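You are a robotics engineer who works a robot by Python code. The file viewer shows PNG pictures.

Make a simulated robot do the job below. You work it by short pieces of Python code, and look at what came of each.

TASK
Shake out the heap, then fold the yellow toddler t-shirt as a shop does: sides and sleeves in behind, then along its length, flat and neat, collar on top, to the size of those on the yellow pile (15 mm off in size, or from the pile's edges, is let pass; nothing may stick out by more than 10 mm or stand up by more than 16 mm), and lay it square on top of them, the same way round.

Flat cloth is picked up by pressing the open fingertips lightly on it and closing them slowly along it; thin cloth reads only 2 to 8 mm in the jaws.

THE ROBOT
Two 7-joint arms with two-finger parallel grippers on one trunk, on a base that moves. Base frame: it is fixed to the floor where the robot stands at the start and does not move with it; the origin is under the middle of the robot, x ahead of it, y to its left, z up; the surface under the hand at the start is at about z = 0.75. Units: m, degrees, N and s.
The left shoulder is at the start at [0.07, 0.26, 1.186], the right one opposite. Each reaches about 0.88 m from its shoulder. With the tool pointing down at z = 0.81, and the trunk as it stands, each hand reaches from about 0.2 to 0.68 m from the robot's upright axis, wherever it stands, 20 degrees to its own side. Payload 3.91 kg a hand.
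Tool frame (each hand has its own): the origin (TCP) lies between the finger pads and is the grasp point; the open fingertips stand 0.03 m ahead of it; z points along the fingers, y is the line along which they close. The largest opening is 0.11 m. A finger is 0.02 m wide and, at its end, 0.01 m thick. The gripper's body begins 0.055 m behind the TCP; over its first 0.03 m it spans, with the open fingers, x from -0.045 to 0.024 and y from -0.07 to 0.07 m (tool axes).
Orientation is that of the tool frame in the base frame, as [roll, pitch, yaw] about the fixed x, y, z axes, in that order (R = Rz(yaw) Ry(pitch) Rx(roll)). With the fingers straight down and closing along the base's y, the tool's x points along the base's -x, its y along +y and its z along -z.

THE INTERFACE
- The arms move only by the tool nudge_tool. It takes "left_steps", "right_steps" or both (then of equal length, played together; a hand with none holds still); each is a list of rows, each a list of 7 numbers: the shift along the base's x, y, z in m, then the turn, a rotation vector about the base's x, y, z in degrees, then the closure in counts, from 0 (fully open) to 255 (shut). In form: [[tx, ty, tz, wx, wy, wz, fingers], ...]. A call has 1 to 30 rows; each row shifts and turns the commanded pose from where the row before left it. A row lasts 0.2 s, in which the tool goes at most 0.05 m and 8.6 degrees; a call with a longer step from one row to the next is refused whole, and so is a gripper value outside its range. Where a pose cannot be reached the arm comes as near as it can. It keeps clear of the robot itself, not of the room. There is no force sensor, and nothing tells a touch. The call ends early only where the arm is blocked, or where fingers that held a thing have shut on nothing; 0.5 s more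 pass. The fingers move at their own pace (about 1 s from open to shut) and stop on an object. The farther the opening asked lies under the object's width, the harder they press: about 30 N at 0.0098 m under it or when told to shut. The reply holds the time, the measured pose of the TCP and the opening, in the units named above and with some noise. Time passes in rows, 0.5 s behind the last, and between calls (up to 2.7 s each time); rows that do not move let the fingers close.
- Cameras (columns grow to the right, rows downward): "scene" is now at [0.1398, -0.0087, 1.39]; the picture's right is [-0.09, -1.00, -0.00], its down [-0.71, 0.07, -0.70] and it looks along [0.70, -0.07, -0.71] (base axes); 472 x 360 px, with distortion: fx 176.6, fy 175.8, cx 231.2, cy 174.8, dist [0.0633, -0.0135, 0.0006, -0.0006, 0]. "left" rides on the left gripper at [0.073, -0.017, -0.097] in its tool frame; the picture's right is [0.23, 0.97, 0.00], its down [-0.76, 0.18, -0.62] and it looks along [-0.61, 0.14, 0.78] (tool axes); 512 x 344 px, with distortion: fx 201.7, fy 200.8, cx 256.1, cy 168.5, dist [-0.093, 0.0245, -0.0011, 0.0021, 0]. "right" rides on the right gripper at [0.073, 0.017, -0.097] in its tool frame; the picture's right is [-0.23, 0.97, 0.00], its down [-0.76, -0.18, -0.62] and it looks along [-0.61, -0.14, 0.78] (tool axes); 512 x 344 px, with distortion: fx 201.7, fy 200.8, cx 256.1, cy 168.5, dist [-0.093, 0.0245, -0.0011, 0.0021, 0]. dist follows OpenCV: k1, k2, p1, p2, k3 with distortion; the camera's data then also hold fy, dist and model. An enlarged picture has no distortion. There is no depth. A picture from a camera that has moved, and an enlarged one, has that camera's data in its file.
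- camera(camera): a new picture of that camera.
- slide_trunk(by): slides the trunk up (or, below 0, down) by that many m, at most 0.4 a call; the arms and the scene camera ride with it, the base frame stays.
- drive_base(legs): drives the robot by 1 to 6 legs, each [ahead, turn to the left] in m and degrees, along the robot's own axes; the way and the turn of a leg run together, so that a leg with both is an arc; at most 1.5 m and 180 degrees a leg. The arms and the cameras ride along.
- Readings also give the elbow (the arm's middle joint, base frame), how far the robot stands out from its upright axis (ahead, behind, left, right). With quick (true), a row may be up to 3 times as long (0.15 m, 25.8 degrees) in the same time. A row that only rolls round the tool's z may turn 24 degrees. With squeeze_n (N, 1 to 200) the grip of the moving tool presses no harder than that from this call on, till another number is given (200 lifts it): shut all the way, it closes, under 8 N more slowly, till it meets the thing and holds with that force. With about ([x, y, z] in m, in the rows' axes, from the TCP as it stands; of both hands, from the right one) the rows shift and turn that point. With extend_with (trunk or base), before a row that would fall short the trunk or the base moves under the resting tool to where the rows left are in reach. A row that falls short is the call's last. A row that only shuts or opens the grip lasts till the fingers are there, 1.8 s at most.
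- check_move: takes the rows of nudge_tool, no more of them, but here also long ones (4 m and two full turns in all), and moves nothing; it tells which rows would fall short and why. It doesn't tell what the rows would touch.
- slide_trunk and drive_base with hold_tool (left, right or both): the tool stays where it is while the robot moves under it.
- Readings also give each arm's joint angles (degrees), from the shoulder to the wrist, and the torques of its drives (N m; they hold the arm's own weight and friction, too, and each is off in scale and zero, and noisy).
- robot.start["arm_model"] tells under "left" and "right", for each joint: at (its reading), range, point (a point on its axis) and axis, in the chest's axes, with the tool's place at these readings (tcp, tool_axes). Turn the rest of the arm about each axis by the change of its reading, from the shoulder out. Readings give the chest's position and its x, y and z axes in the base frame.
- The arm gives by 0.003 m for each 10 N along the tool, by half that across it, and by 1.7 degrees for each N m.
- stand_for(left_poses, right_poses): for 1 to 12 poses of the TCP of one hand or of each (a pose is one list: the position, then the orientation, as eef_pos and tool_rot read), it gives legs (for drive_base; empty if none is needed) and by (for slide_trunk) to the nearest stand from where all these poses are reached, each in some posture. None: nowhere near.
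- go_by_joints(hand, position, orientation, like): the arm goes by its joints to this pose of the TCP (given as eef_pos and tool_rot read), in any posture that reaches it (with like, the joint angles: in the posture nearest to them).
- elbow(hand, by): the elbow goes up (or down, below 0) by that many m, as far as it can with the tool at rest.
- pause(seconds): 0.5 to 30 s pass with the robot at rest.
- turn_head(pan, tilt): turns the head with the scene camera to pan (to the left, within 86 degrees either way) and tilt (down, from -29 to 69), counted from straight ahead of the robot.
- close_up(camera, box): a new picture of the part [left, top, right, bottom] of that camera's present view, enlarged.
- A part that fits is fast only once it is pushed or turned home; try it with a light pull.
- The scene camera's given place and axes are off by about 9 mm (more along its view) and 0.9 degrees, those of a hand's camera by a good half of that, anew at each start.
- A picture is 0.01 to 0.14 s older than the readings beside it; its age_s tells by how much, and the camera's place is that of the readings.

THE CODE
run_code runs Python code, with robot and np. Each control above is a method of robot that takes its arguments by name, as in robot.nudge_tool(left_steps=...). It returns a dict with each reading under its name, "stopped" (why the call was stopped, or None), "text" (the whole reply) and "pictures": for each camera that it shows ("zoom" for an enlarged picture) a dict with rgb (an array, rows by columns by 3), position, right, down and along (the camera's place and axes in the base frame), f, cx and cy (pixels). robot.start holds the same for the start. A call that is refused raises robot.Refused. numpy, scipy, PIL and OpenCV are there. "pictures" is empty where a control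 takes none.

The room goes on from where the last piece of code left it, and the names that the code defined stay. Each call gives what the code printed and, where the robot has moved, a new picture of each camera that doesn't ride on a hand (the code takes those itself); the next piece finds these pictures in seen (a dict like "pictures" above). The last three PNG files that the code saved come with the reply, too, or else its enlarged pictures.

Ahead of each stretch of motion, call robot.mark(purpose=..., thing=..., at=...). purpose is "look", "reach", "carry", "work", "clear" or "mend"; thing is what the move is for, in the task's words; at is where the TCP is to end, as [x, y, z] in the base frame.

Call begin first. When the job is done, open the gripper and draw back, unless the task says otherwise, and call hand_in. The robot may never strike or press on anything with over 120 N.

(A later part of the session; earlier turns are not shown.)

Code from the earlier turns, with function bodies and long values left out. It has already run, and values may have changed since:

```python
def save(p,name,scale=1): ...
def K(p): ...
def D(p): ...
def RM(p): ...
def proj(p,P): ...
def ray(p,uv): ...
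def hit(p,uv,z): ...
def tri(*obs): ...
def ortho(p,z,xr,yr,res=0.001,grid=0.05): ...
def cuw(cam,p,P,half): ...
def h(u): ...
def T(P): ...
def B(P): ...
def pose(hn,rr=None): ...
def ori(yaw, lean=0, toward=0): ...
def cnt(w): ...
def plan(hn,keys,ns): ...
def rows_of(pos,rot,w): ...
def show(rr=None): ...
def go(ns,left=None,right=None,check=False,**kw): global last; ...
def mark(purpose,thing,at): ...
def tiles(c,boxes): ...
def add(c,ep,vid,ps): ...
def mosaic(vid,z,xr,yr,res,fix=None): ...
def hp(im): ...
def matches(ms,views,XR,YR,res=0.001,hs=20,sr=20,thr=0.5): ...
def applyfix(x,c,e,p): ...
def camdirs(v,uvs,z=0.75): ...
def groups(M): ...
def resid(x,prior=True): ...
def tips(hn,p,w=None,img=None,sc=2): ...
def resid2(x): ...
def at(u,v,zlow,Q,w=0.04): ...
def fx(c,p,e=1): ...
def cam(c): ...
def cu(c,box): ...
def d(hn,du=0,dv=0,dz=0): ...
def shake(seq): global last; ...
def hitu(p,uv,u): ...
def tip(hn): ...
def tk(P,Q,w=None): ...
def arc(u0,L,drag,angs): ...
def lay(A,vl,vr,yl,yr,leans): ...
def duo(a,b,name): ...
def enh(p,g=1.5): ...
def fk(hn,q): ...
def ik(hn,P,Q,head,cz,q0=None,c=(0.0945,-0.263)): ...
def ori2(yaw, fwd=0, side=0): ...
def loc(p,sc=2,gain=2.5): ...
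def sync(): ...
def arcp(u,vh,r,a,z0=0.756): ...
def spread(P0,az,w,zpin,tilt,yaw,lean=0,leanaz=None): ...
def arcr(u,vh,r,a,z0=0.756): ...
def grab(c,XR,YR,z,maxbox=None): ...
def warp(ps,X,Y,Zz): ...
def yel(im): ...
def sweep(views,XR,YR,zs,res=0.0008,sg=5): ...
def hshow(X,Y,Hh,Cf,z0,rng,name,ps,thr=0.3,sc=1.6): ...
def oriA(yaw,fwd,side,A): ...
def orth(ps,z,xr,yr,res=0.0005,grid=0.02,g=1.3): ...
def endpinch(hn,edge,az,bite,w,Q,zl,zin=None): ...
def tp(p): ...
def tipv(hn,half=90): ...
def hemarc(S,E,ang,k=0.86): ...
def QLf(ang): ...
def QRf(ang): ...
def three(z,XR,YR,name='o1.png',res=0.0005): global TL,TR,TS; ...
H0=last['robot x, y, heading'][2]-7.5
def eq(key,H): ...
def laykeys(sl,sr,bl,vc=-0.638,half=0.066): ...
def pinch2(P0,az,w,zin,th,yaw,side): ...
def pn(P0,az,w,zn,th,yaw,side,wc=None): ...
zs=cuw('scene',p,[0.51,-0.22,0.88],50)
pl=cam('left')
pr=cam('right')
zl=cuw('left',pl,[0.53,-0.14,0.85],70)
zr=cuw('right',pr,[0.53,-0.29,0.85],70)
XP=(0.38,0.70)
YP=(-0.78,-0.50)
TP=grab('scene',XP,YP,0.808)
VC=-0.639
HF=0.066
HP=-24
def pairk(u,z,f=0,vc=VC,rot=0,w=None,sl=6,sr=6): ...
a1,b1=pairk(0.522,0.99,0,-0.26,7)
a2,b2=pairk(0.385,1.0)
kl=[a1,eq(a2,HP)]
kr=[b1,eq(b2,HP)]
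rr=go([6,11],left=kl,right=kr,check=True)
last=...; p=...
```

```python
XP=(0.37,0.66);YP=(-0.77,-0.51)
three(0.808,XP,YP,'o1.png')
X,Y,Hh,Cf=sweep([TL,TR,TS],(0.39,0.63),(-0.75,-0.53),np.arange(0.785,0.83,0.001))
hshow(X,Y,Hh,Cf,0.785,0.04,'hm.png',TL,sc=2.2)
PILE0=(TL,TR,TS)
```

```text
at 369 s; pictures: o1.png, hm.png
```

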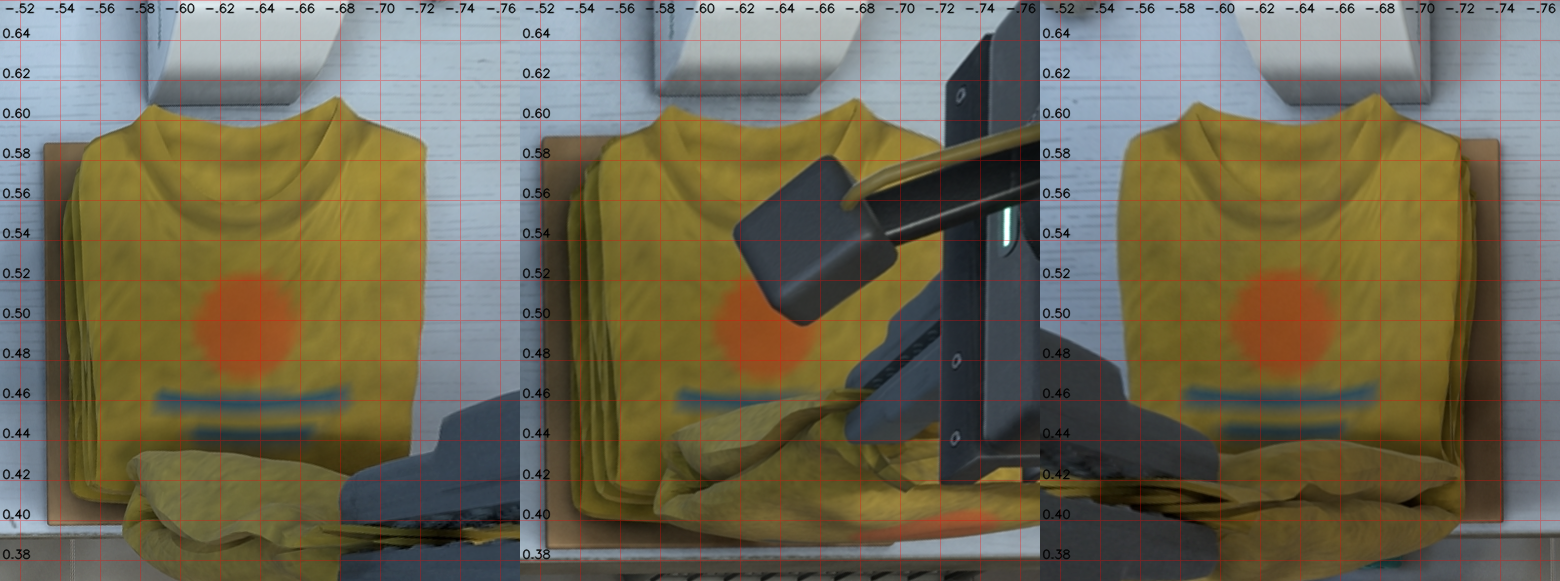

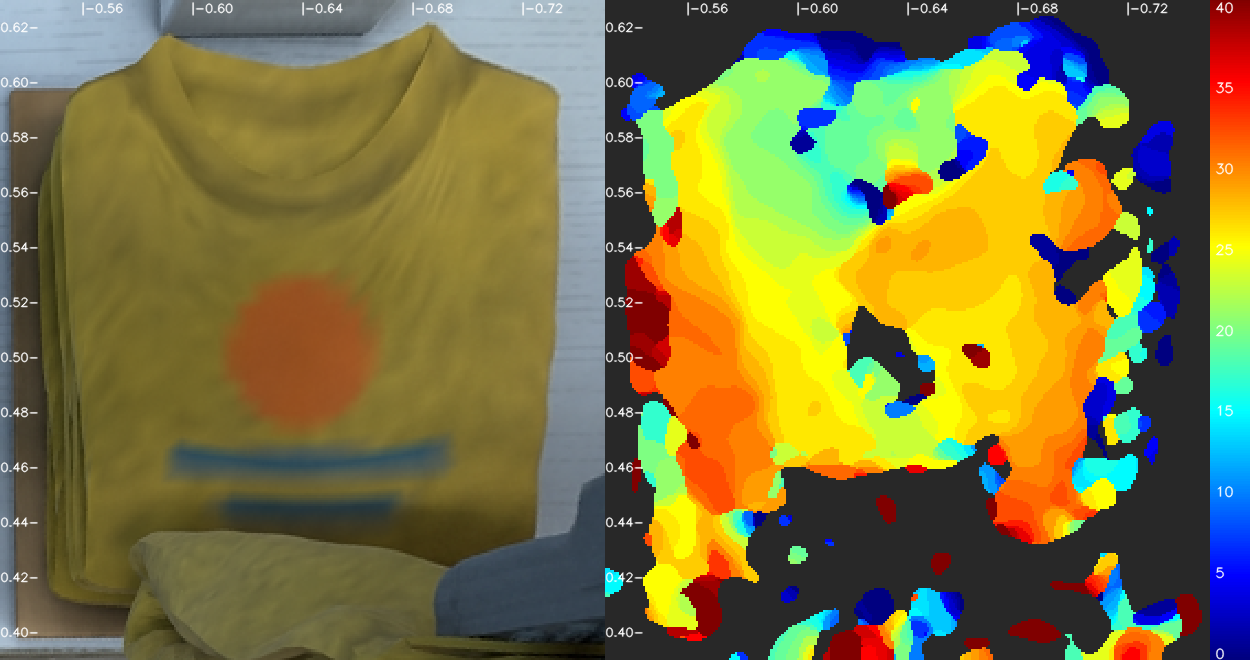

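```python
H0=last['robot x, y, heading'][2]-7.5
VC=-0.638
pts=[(0.388,0.979,0),(0.425,0.970,0),(0.472,0.957,-3),(0.513,0.930,-6),(0.541,0.893,-9),(0.553,0.862,-11),(0.556,0.832,-12)]
K_=[pairk(u,z,f,VC) for u,z,f in pts]; kl=[k[0] for k in K_]; kr=[k[1] for k in K_]
rr=go([3]*7,left=kl,right=kr,check=True)
if 'every row' in rr['text']:
    mark('carry','folded yellow t-shirt onto the pile',kl[-1][0])
    go([3]*5,left=kl[:5],right=kr[:5])
    three(0.825,XP,YP,'o1.png')
    save(np.vstack([enh(TL[0])['rgb'],enh(TR[0])['rgb']]),'h.png',1.8)
```

```text
left max step 0.017 1.1
right max step 0.017 1.1
every row is in reach
left [ 0.5463 -0.5688  0.9174] err [ 1.4  0.6 -0.2] rot err 0.1 w 0.0035 q [100.9, -13.2, -115.8, 64.6, -59.4, 28.6, 107.4] tau [22.92, 0.51, 6.19, -2.44, 0.29, 0.21, 0.05] elb [ 0.5446 -0.3067  1.244 ]
right [ 0.5461 -0.7057  0.9173] err [ 1.1  0.9 -0.3] rot err 0.2 w 0.0062 q [103.7, 15.3, -125.6, 70.7, -68.7, 32.3, 29.1] tau [22.8, -1.24, 4.69, -3.22, -0.29, 0.14, -0.02] elb [ 0.3522 -0.7494  1.259 ]
t 373.2 stopped None chest [ 0.095  -0.2634  1.188 ]
at 373 s; pictures: scene, o1.png, h.png
```

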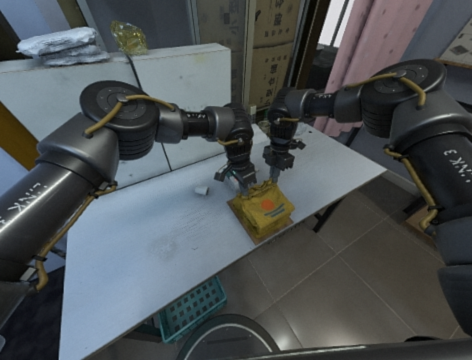

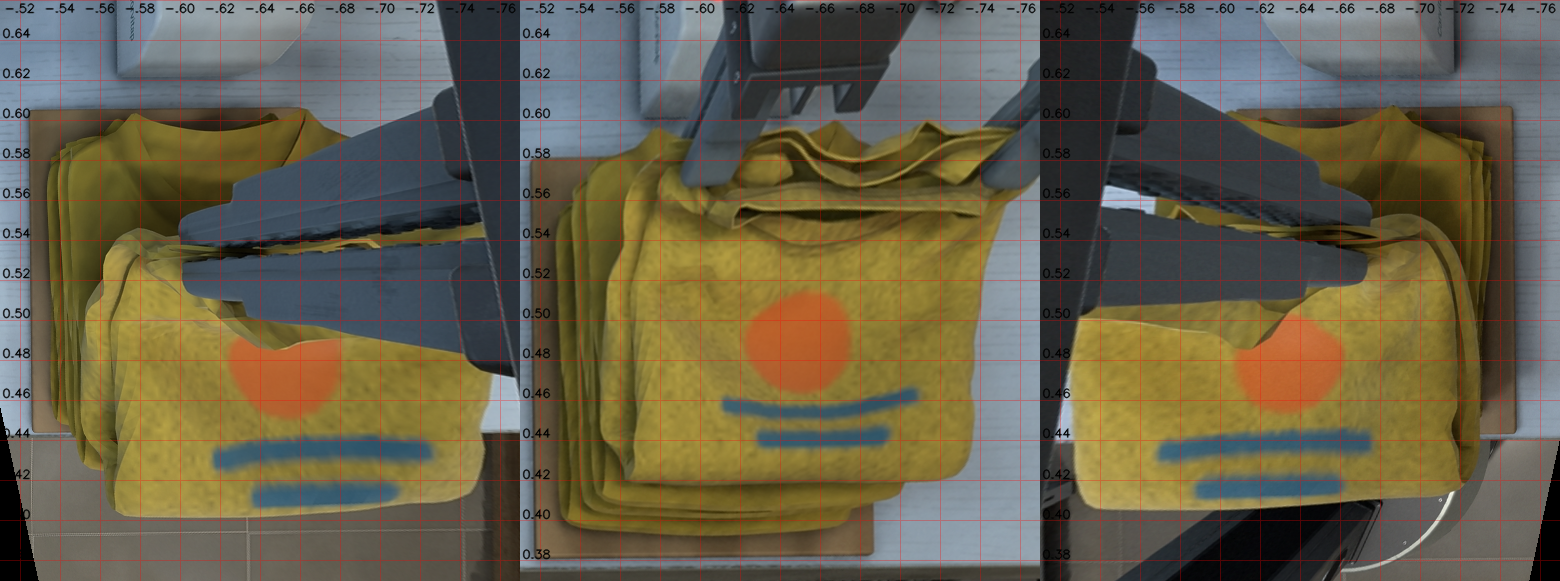

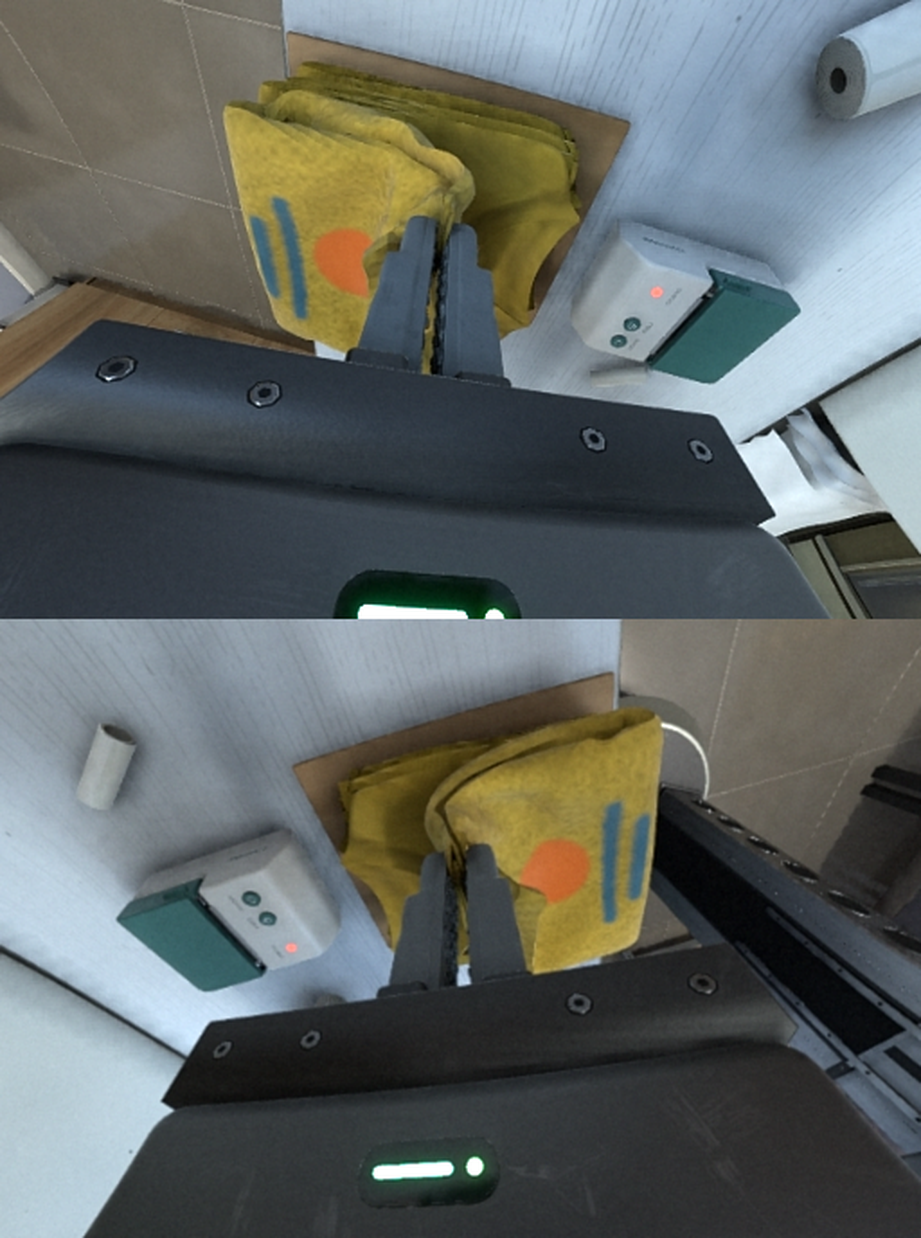

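```python
VC=-0.637
pts=[(0.553,0.866,-11),(0.558,0.842,-13)]
K_=[pairk(u,z,f,VC) for u,z,f in pts]; kl=[k[0] for k in K_]; kr=[k[1] for k in K_]
go([3,3],left=kl,right=kr)
three(0.835,XP,YP,'o1.png')
zl=cuw('left',TL[0],[0.52,-0.58,0.83],150); zr=cuw('right',TR[0],[0.52,-0.69,0.83],150)
save(np.vstack([enh(zl)['rgb'],enh(zr)['rgb']]),'h.png',1.8)
zs=cuw('scene',TS[0],[0.52,-0.64,0.83],42); save(enh(zs),'s.png',2)
```

```text
left [ 0.5641 -0.5677  0.867 ] err [0.5 0.8 0.8] rot err 0.4 w 0.0035 q [94.4, -14.6, -120.6, 54.4, -56.5, 33.5, 100.3] tau [21.97, 0.16, 4.27, -1.9, 0.44, 0.53, -0.03] elb [ 0.5426 -0.3145  1.2   ]
right [ 0.5642 -0.7044  0.8675] err [0.6 1.2 1.3] rot err 0.3 w 0.0062 q [96.8, 6.2, -133.1, 53.7, -68.6, 40.4, 21.8] tau [22.13, -1.36, 3.46, -3.66, -0.48, 0.18, -0.02] elb [ 0.3877 -0.7016  1.212 ]
t 374.8 stopped None chest [ 0.0947 -0.2632  1.1881]
at 386 s; pictures: scene, o1.png, h.png, s.png
```

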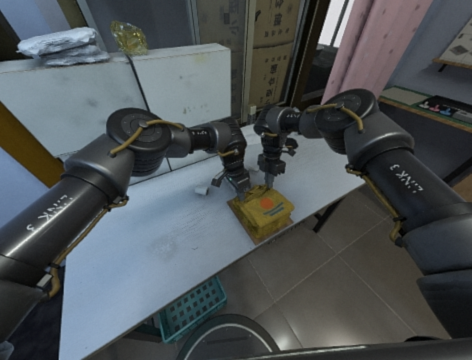

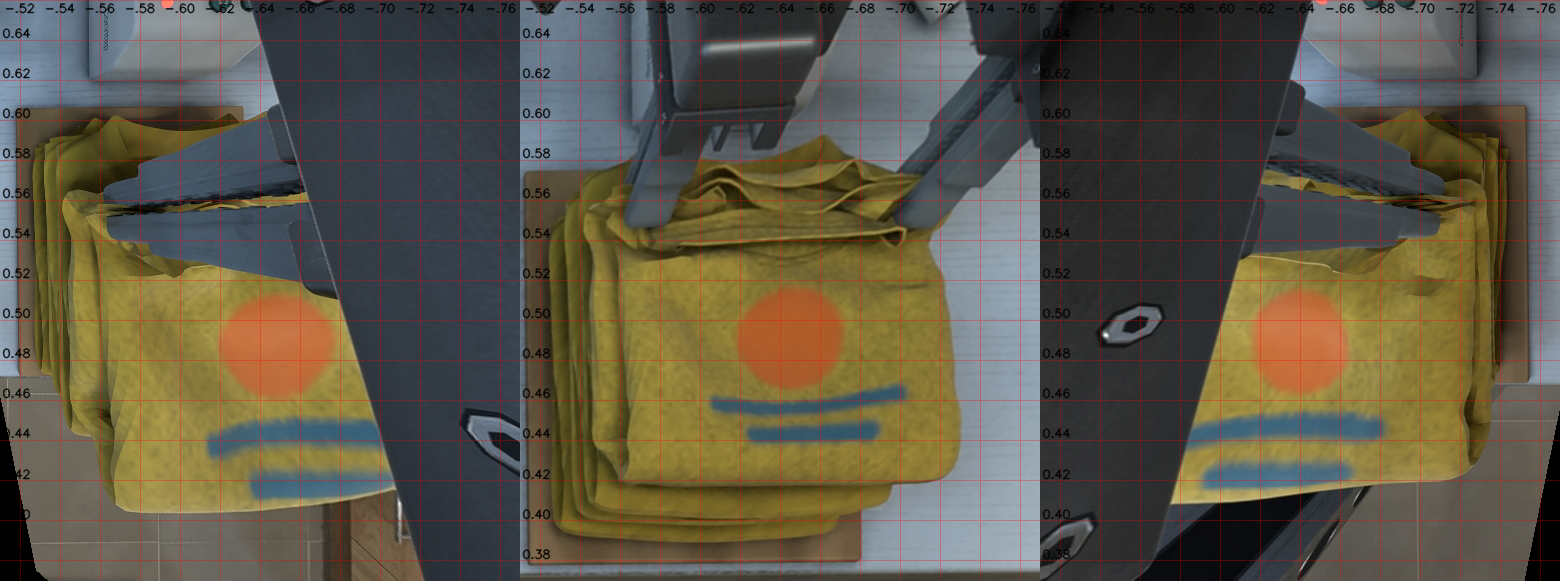

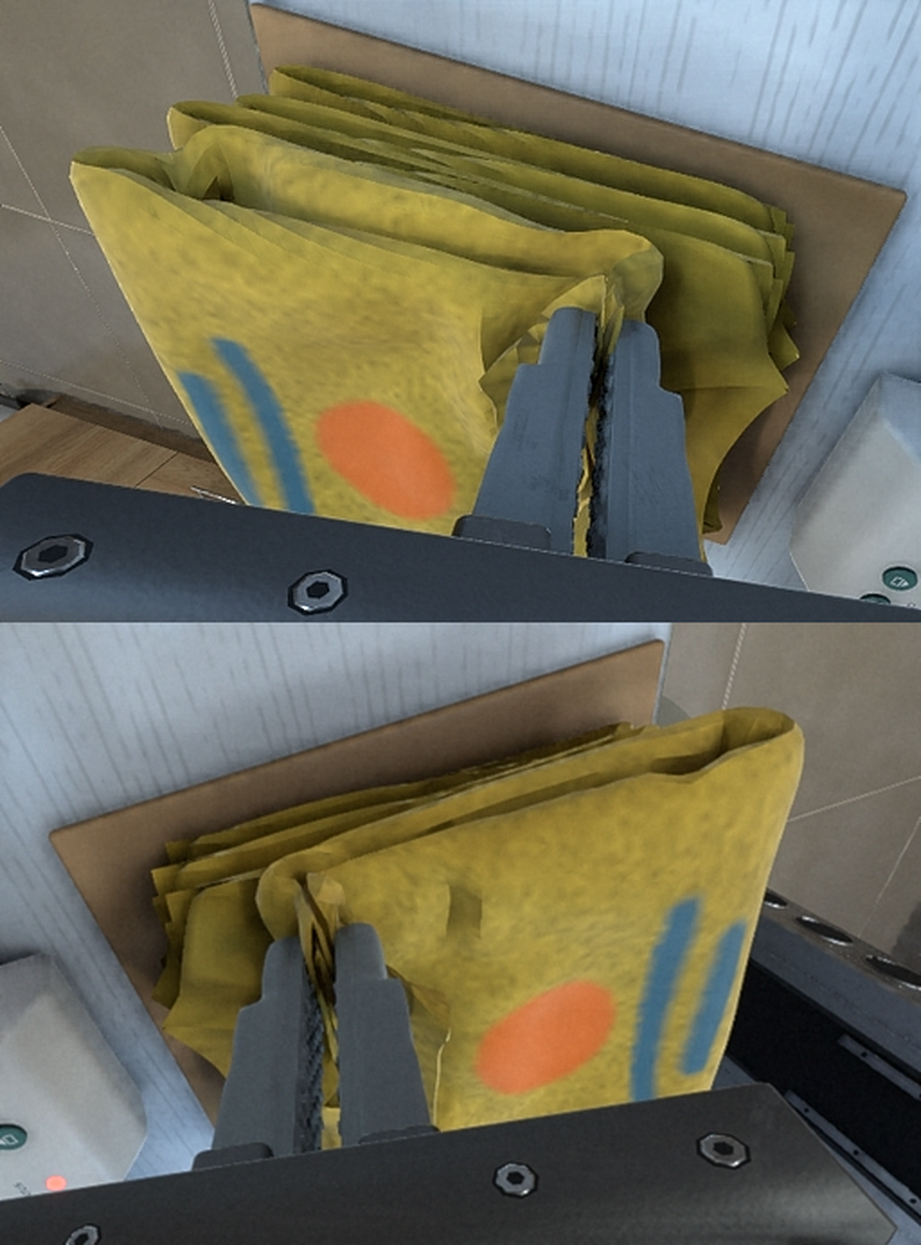

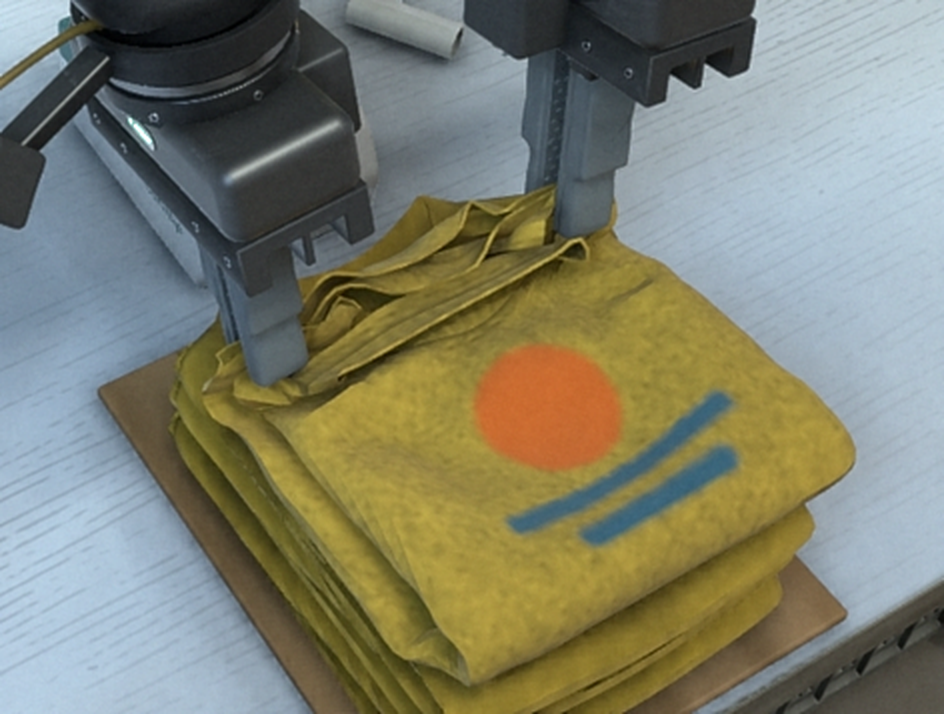

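```python
mark('clear','folded yellow t-shirt on the pile',(0.55,-0.57,0.91))
K_=[pairk(0.573,0.842,-8,VC,w=0.034),pairk(0.582,0.852,-5,VC,w=0.034),pairk(0.57,0.885,-2,VC,w=0.034,sl=9,sr=9)]
kl=[k[0] for k in K_]; kr=[k[1] for k in K_]
rr=go([6,2,3],left=kl,right=kr,check=True)
if 'every row' in rr['text']:
    go([6,2,3],left=kl,right=kr)
    three(0.835,XP,YP,'o1.png')
    zl=cuw('left',TL[0],[0.52,-0.58,0.83],150); zr=cuw('right',TR[0],[0.52,-0.69,0.83],150)
    save(np.vstack([enh(zl)['rgb'],enh(zr)['rgb']]),'h.png',1.8)
    zs=cuw('scene',TS[0],[0.52,-0.64,0.83],42); save(enh(zs),'s.png',2)
```

```text
left max step 0.015 1.6
right max step 0.015 1.6
every row is in reach
left [ 0.5715 -0.5662  0.9102] err [0.6 0.9 0.5] rot err 0.2 w 0.034 q [100.9, -10.9, -116.4, 68.6, -57.1, 19.2, 108.5] tau [22.35, 1.1, 5.92, -2.18, 0.39, 0.04, -0.11] elb [ 0.5552 -0.295   1.245 ]
right [ 0.5712 -0.7069  0.9095] err [ 0.3  0.  -0.2] rot err 0.3 w 0.0345 q [101.9, 17.4, -123.5, 69.3, -62.7, 29.9, 29.9] tau [22.84, -2.38, 5.61, -3.65, -0.09, 0.31, -0.12] elb [ 0.3458 -0.7596  1.248 ]
t 389.0 stopped None chest [ 0.0947 -0.2634  1.1891]
at 389 s; pictures: scene, o1.png, h.png, s.png
```

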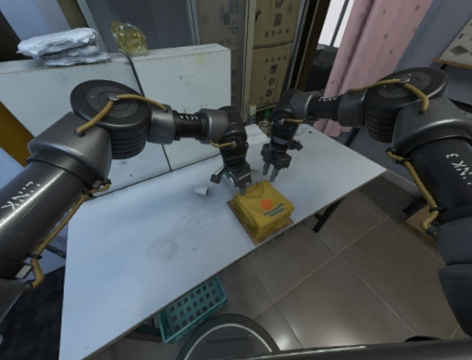

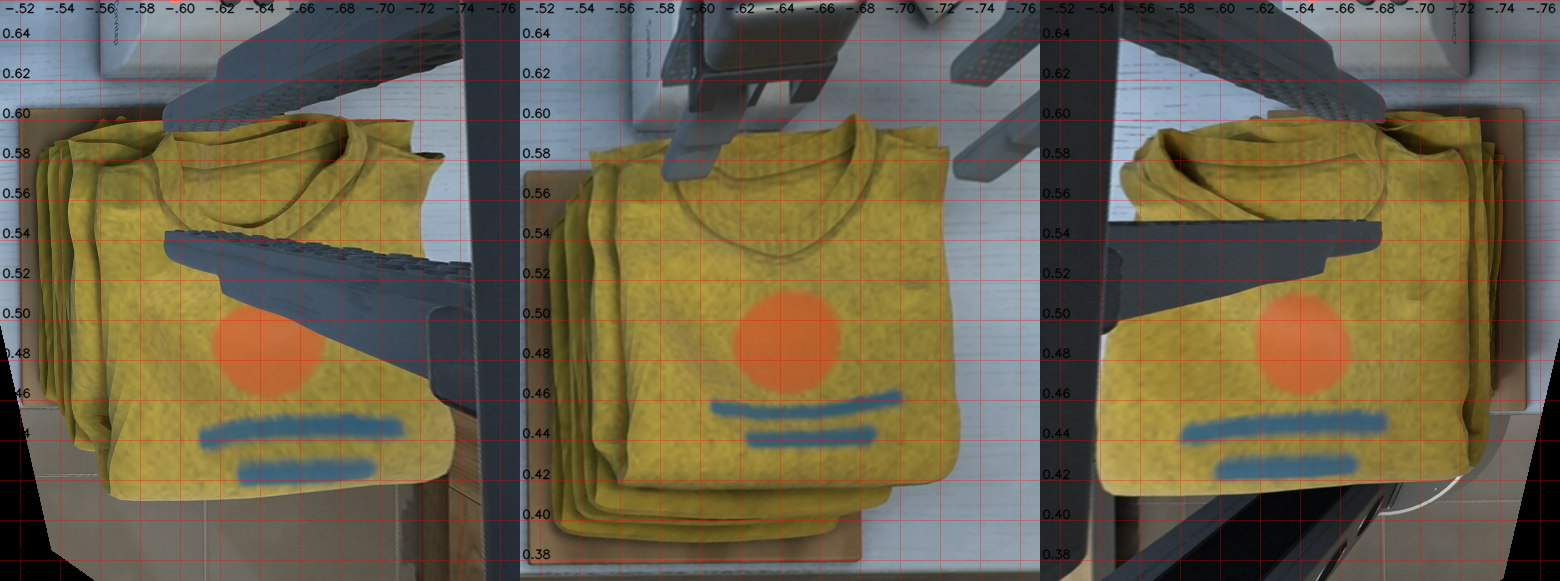

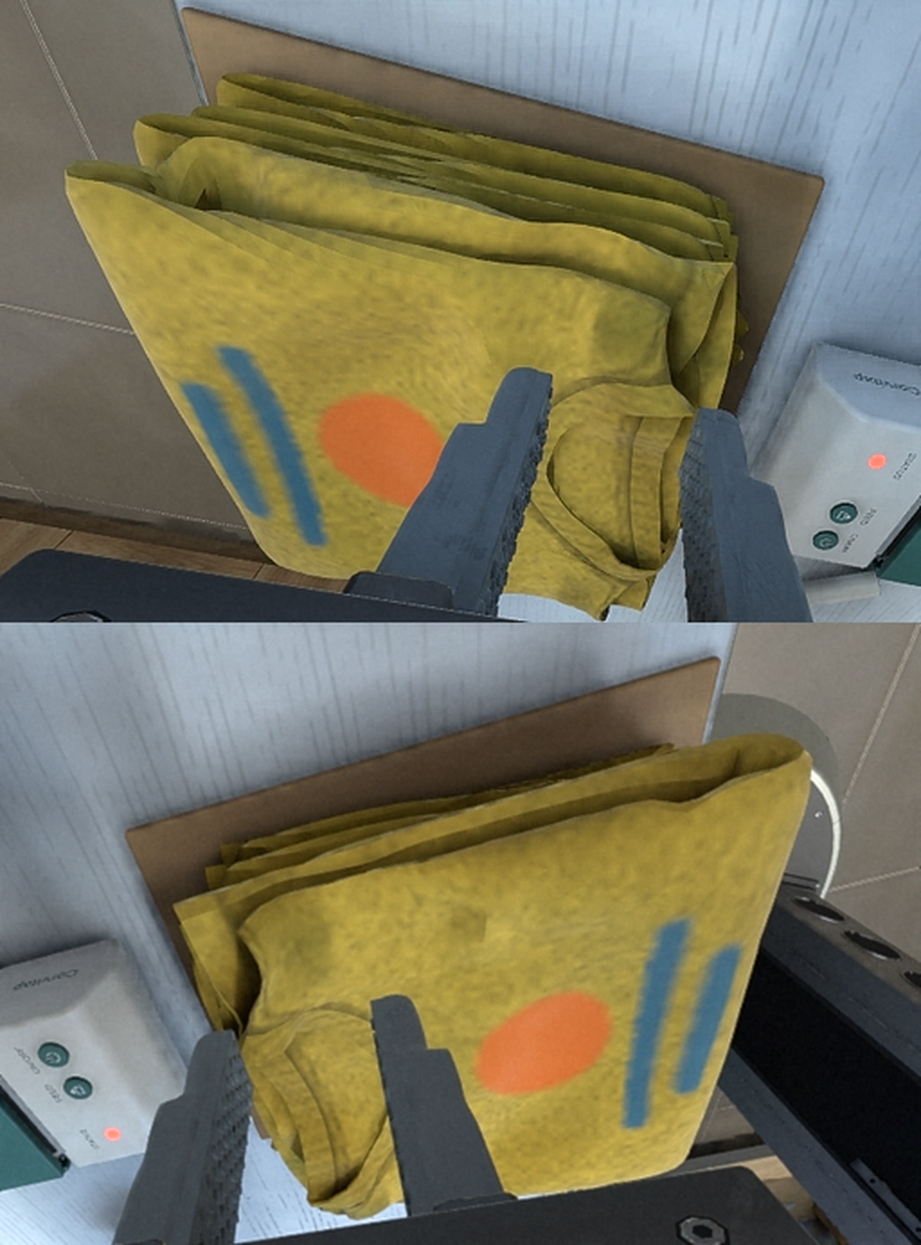

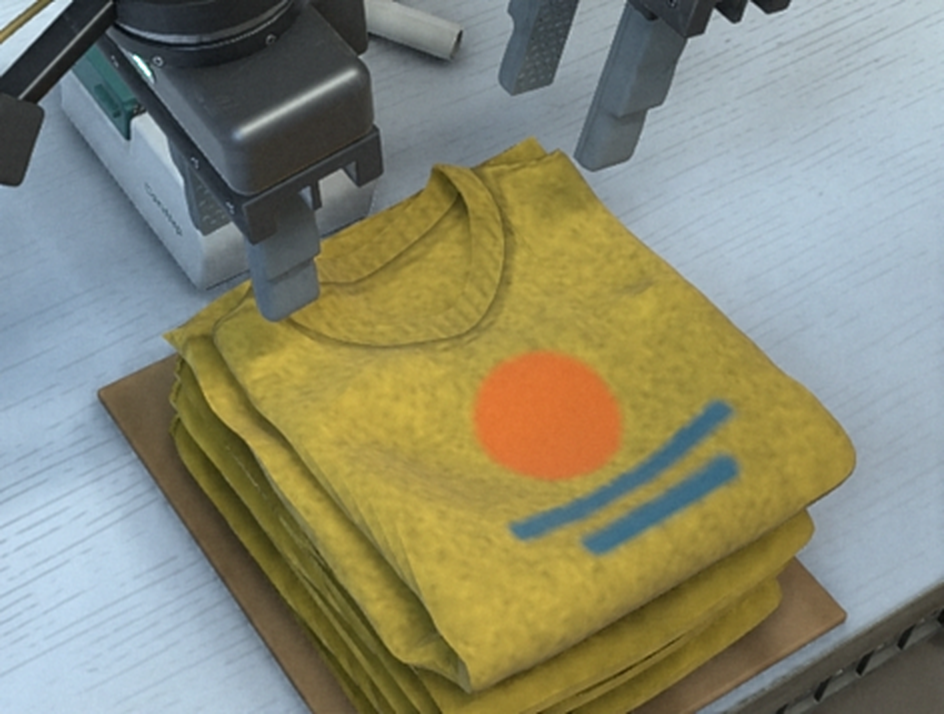

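```python
XQ=(0.39,0.63);YQ=(-0.75,-0.53)
V=[grab(c,XQ,YQ,0.83) for c in('scene','left','right')]
X,Y,Hh,Cf=sweep(V,XQ,YQ,np.arange(0.805,0.865,0.001))
hshow(X,Y,Hh,Cf,0.81,0.05,'hm.png',V[0],sc=2.2)
save(np.hstack([orth(v,0.825,(0.52,0.64),(-0.76,-0.52),res=0.0003,grid=0.01) for v in (V[1],V[2])]),'o1.png')
```

```text
at 389 s; pictures: hm.png, o1.png
```

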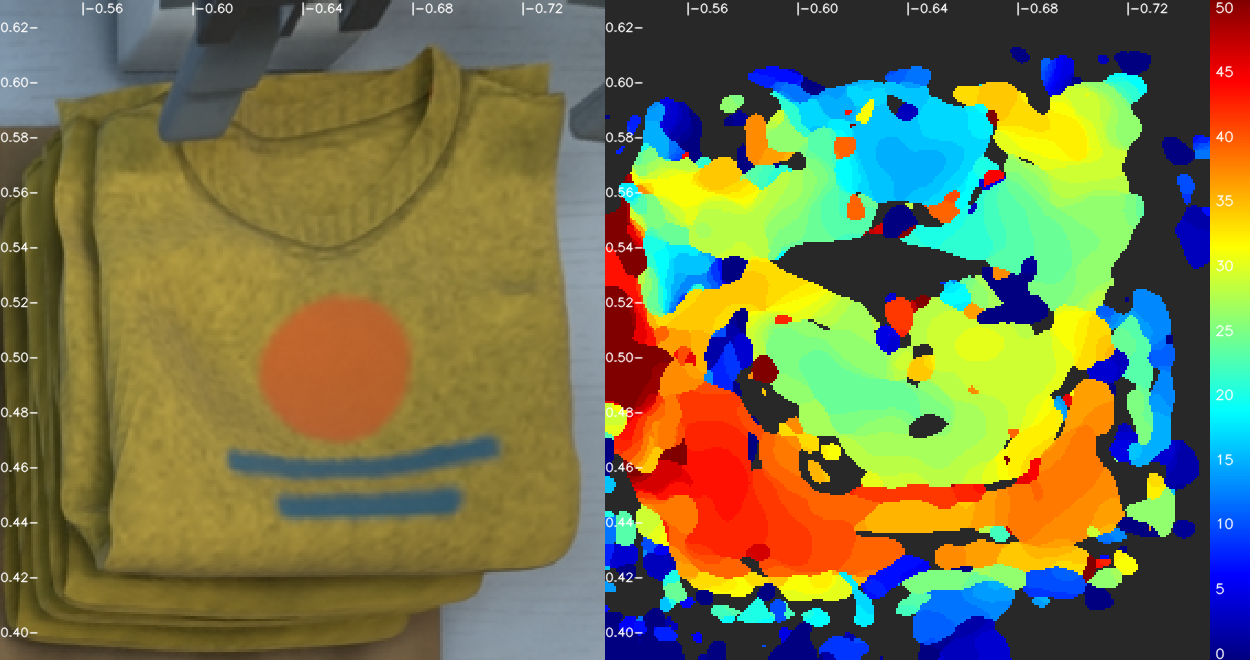

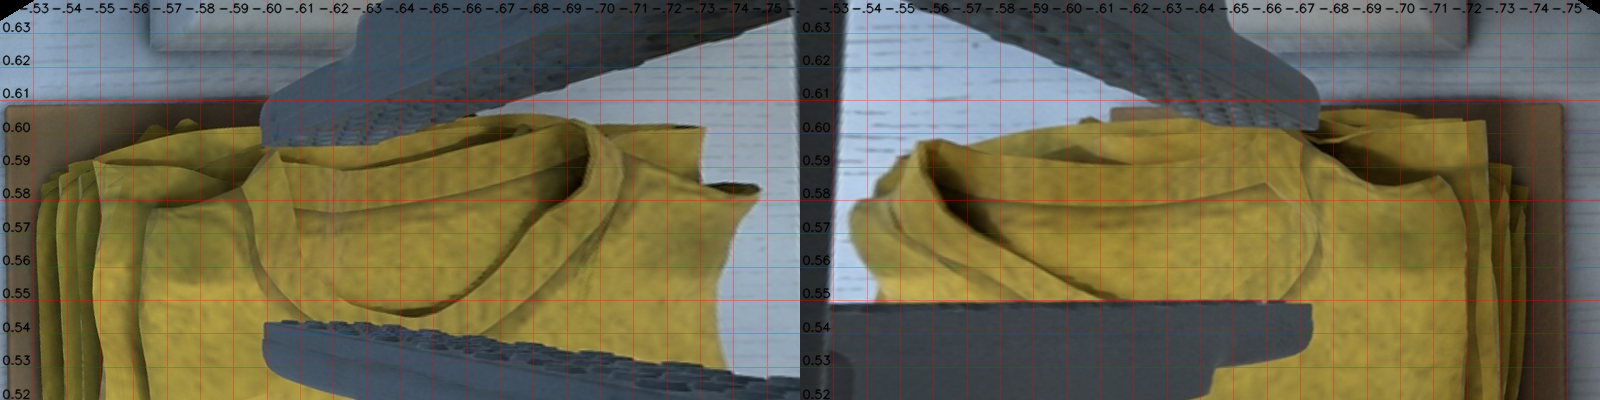

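```python
QL=ori2(-90,0,-6); QR=ori2(90,0,6)
PL0=np.array([0.553,-0.574]); PR0=np.array([0.560,-0.703]); zp=0.824
kl=[(at(*PL0,0.856,QL,0.004),QL,0.004),(at(*PL0,zp,QL,0.004),None,None),(at(*(PL0+[0.009,0.001]),zp,QL,0.004),None,None)]
kr=[(at(*PR0,0.856,QR,0.004),QR,0.004),(at(*PR0,zp,QR,0.004),None,None),(at(*(PR0+[0.009,0.001]),zp,QR,0.004),None,None)]
rr=go([4,4,4],left=kl,right=kr,check=True)
def views(Pl=(0.54,-0.58,0.83),Pr=(0.54,-0.69,0.83),half=150):
    pl=cam('left'); pr=cam('right'); p=cam('scene')
    zl=cuw('left',pl,Pl,half); zr=cuw('right',pr,Pr,half); zs=cuw('scene',p,[0.52,-0.64,0.83],42)
    return zl,zr,zs
if 'every row' in rr['text']:
    mark('work','yellow t-shirt on the pile (draw the front over the hem)',kl[-1][0])
    go([4,4],left=kl[:2],right=kr[:2])
    A0=views()
    go([4],left=kl[2:],right=kr[2:])
    A1=views()
    save(np.vstack([np.hstack([enh(A0[i])['rgb'],enh(A1[i])['rgb']]) for i in(0,1)]),'h.png',1.5)
    save(np.hstack([enh(A0[2])['rgb'],enh(A1[2])['rgb']]),'s.png',1.7)
```

```text
left max step 0.010 1.1
right max step 0.010 1.1
every row is in reach
left [ 0.5535 -0.5704  0.8563] err [0.5 0.4 1.4] rot err 0.3 w 0.0032 q [95.3, -15.7, -119.5, 64.2, -57.7, 16.1, 108.8] tau [21.29, 0.43, 4.74, -1.3, 0.31, -0.21, 0.04] elb [ 0.5378 -0.3199  1.207 ]
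right [ 0.5602 -0.706   0.8562] err [0.2 0.2 1.3] rot err 0.2 w 0.0032 q [96.9, 19.2, -122.7, 73.6, -59.0, 19.8, 32.5] tau [20.88, -2.01, 4.71, -1.95, -0.05, 0.24, -0.05] elb [ 0.3423 -0.7713  1.217 ]
t 391.3 stopped None chest [ 0.0943 -0.2632  1.1892]
left [ 0.5618 -0.5692  0.8557] err [-0.2  0.7  0.8] rot err 0.5 w 0.0032 q [95.2, -15.4, -120.0, 62.9, -57.5, 17.0, 107.3] tau [22.46, 0.77, 4.42, -1.69, 0.05, -0.24, 0.11] elb [ 0.5391 -0.3181  1.206 ]
right [ 0.5689 -0.7053  0.8563] err [-0.1 -0.2  1.4] rot err 0.3 w 0.0032 q [96.6, 17.7, -123.0, 70.6, -59.2, 21.2, 31.5] tau [21.81, -2.18, 4.68, -3.11, 0.18, -0.03, -0.14] elb [ 0.3484 -0.763   1.215 ]
t 392.7 stopped None chest [ 0.0942 -0.263   1.1891]
at 393 s; pictures: scene, h.png, s.png
```

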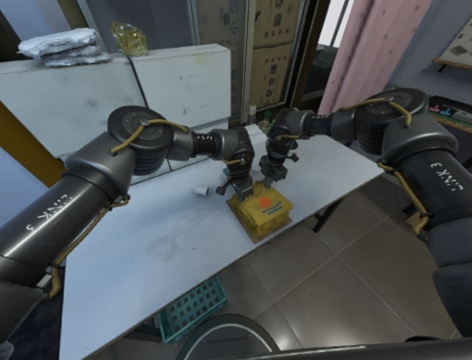

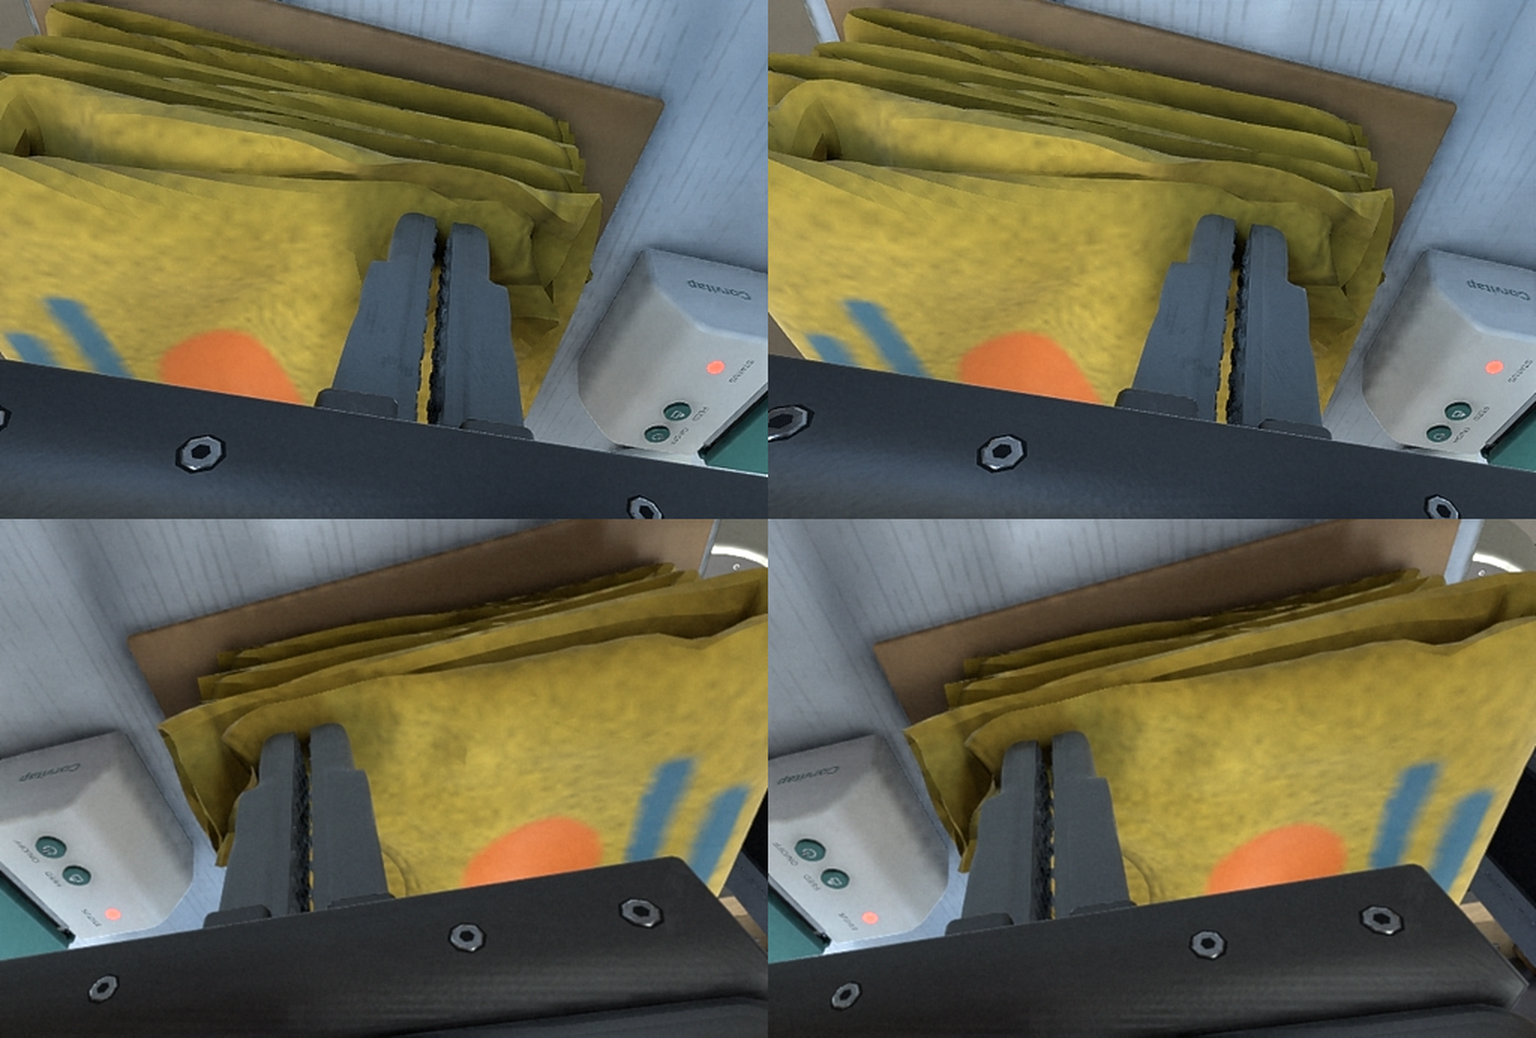

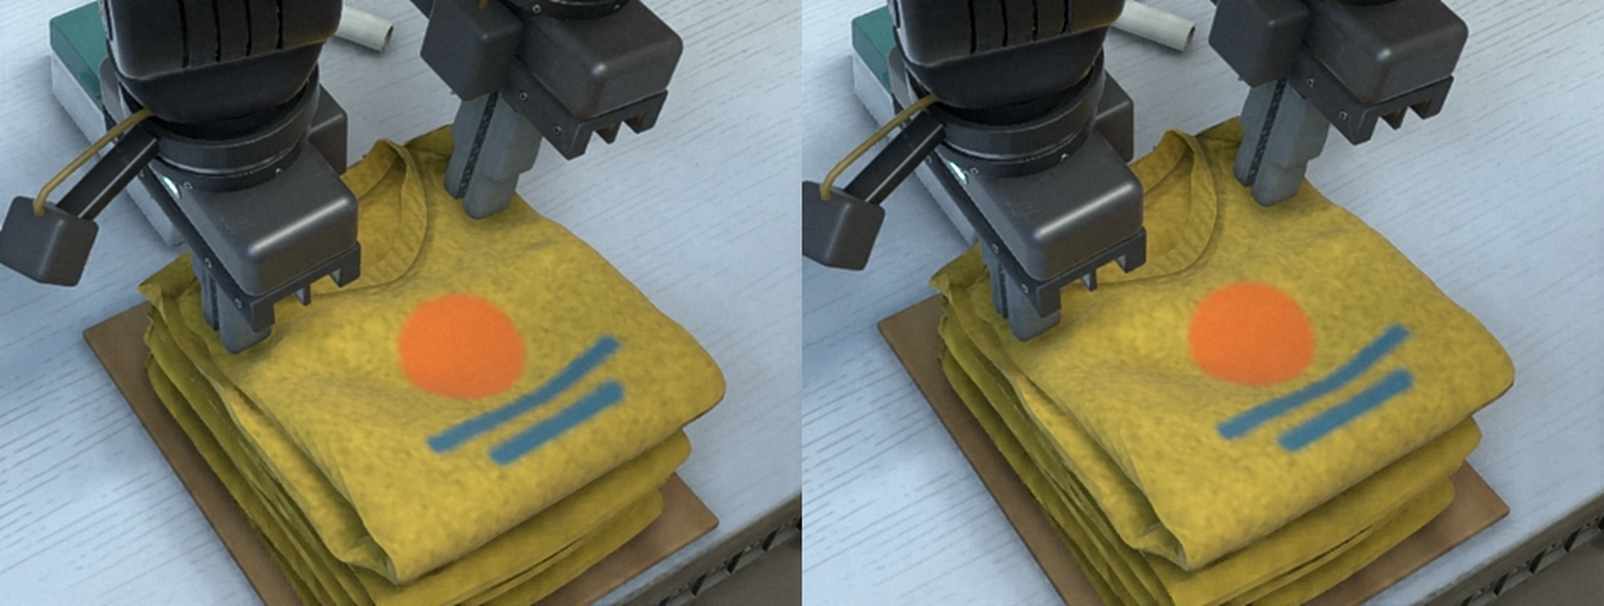

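```python
kl=[(d('left',0,0,0.03),None,None),(at(0.43,-0.578,0.885,QL,0.004),QL,0.004)]
kr=[(d('right',0,0,0.03),None,None),(at(0.436,-0.700,0.885,QR,0.004),QR,0.004)]
mark('reach','fold of the yellow t-shirt on the pile',kl[-1][0])
go([3,6],left=kl,right=kr)
three(0.835,XP,YP,'o1.png')
V=[TS,TL,TR]
X,Y,Hh,Cf=sweep(V,XQ,YQ,np.arange(0.805,0.865,0.001))
hshow(X,Y,Hh,Cf,0.81,0.05,'hm.png',V[1],sc=2.2)
A0=views((0.46,-0.57,0.83),(0.46,-0.70,0.83),120)
save(np.vstack([enh(A0[i])['rgb'] for i in(0,1)]),'h.png',1.8)
```

```text
left [ 0.4302 -0.574   0.9162] err [0.2 0.9 0.3] rot err 0.1 w 0.0032 q [102.2, -19.3, -108.1, 83.5, -64.3, 10.2, 128.9] tau [18.87, 2.65, 6.94, -2.25, 0.4, 0.1, -0.02] elb [ 0.5135 -0.3359  1.253 ]
right [ 0.436  -0.7026  0.9166] err [0.  0.5 0.7] rot err 0.1 w 0.0032 q [106.6, 37.3, -119.1, 109.4, -63.6, 10.4, 46.1] tau [18.06, -3.44, 6.48, -1.91, -0.05, 0.25, -0.08] elb [ 0.2458 -0.8453  1.266 ]
t 395.1 stopped None chest [ 0.0947 -0.2634  1.1892]
at 395 s; pictures: scene, o1.png, hm.png, h.png
```

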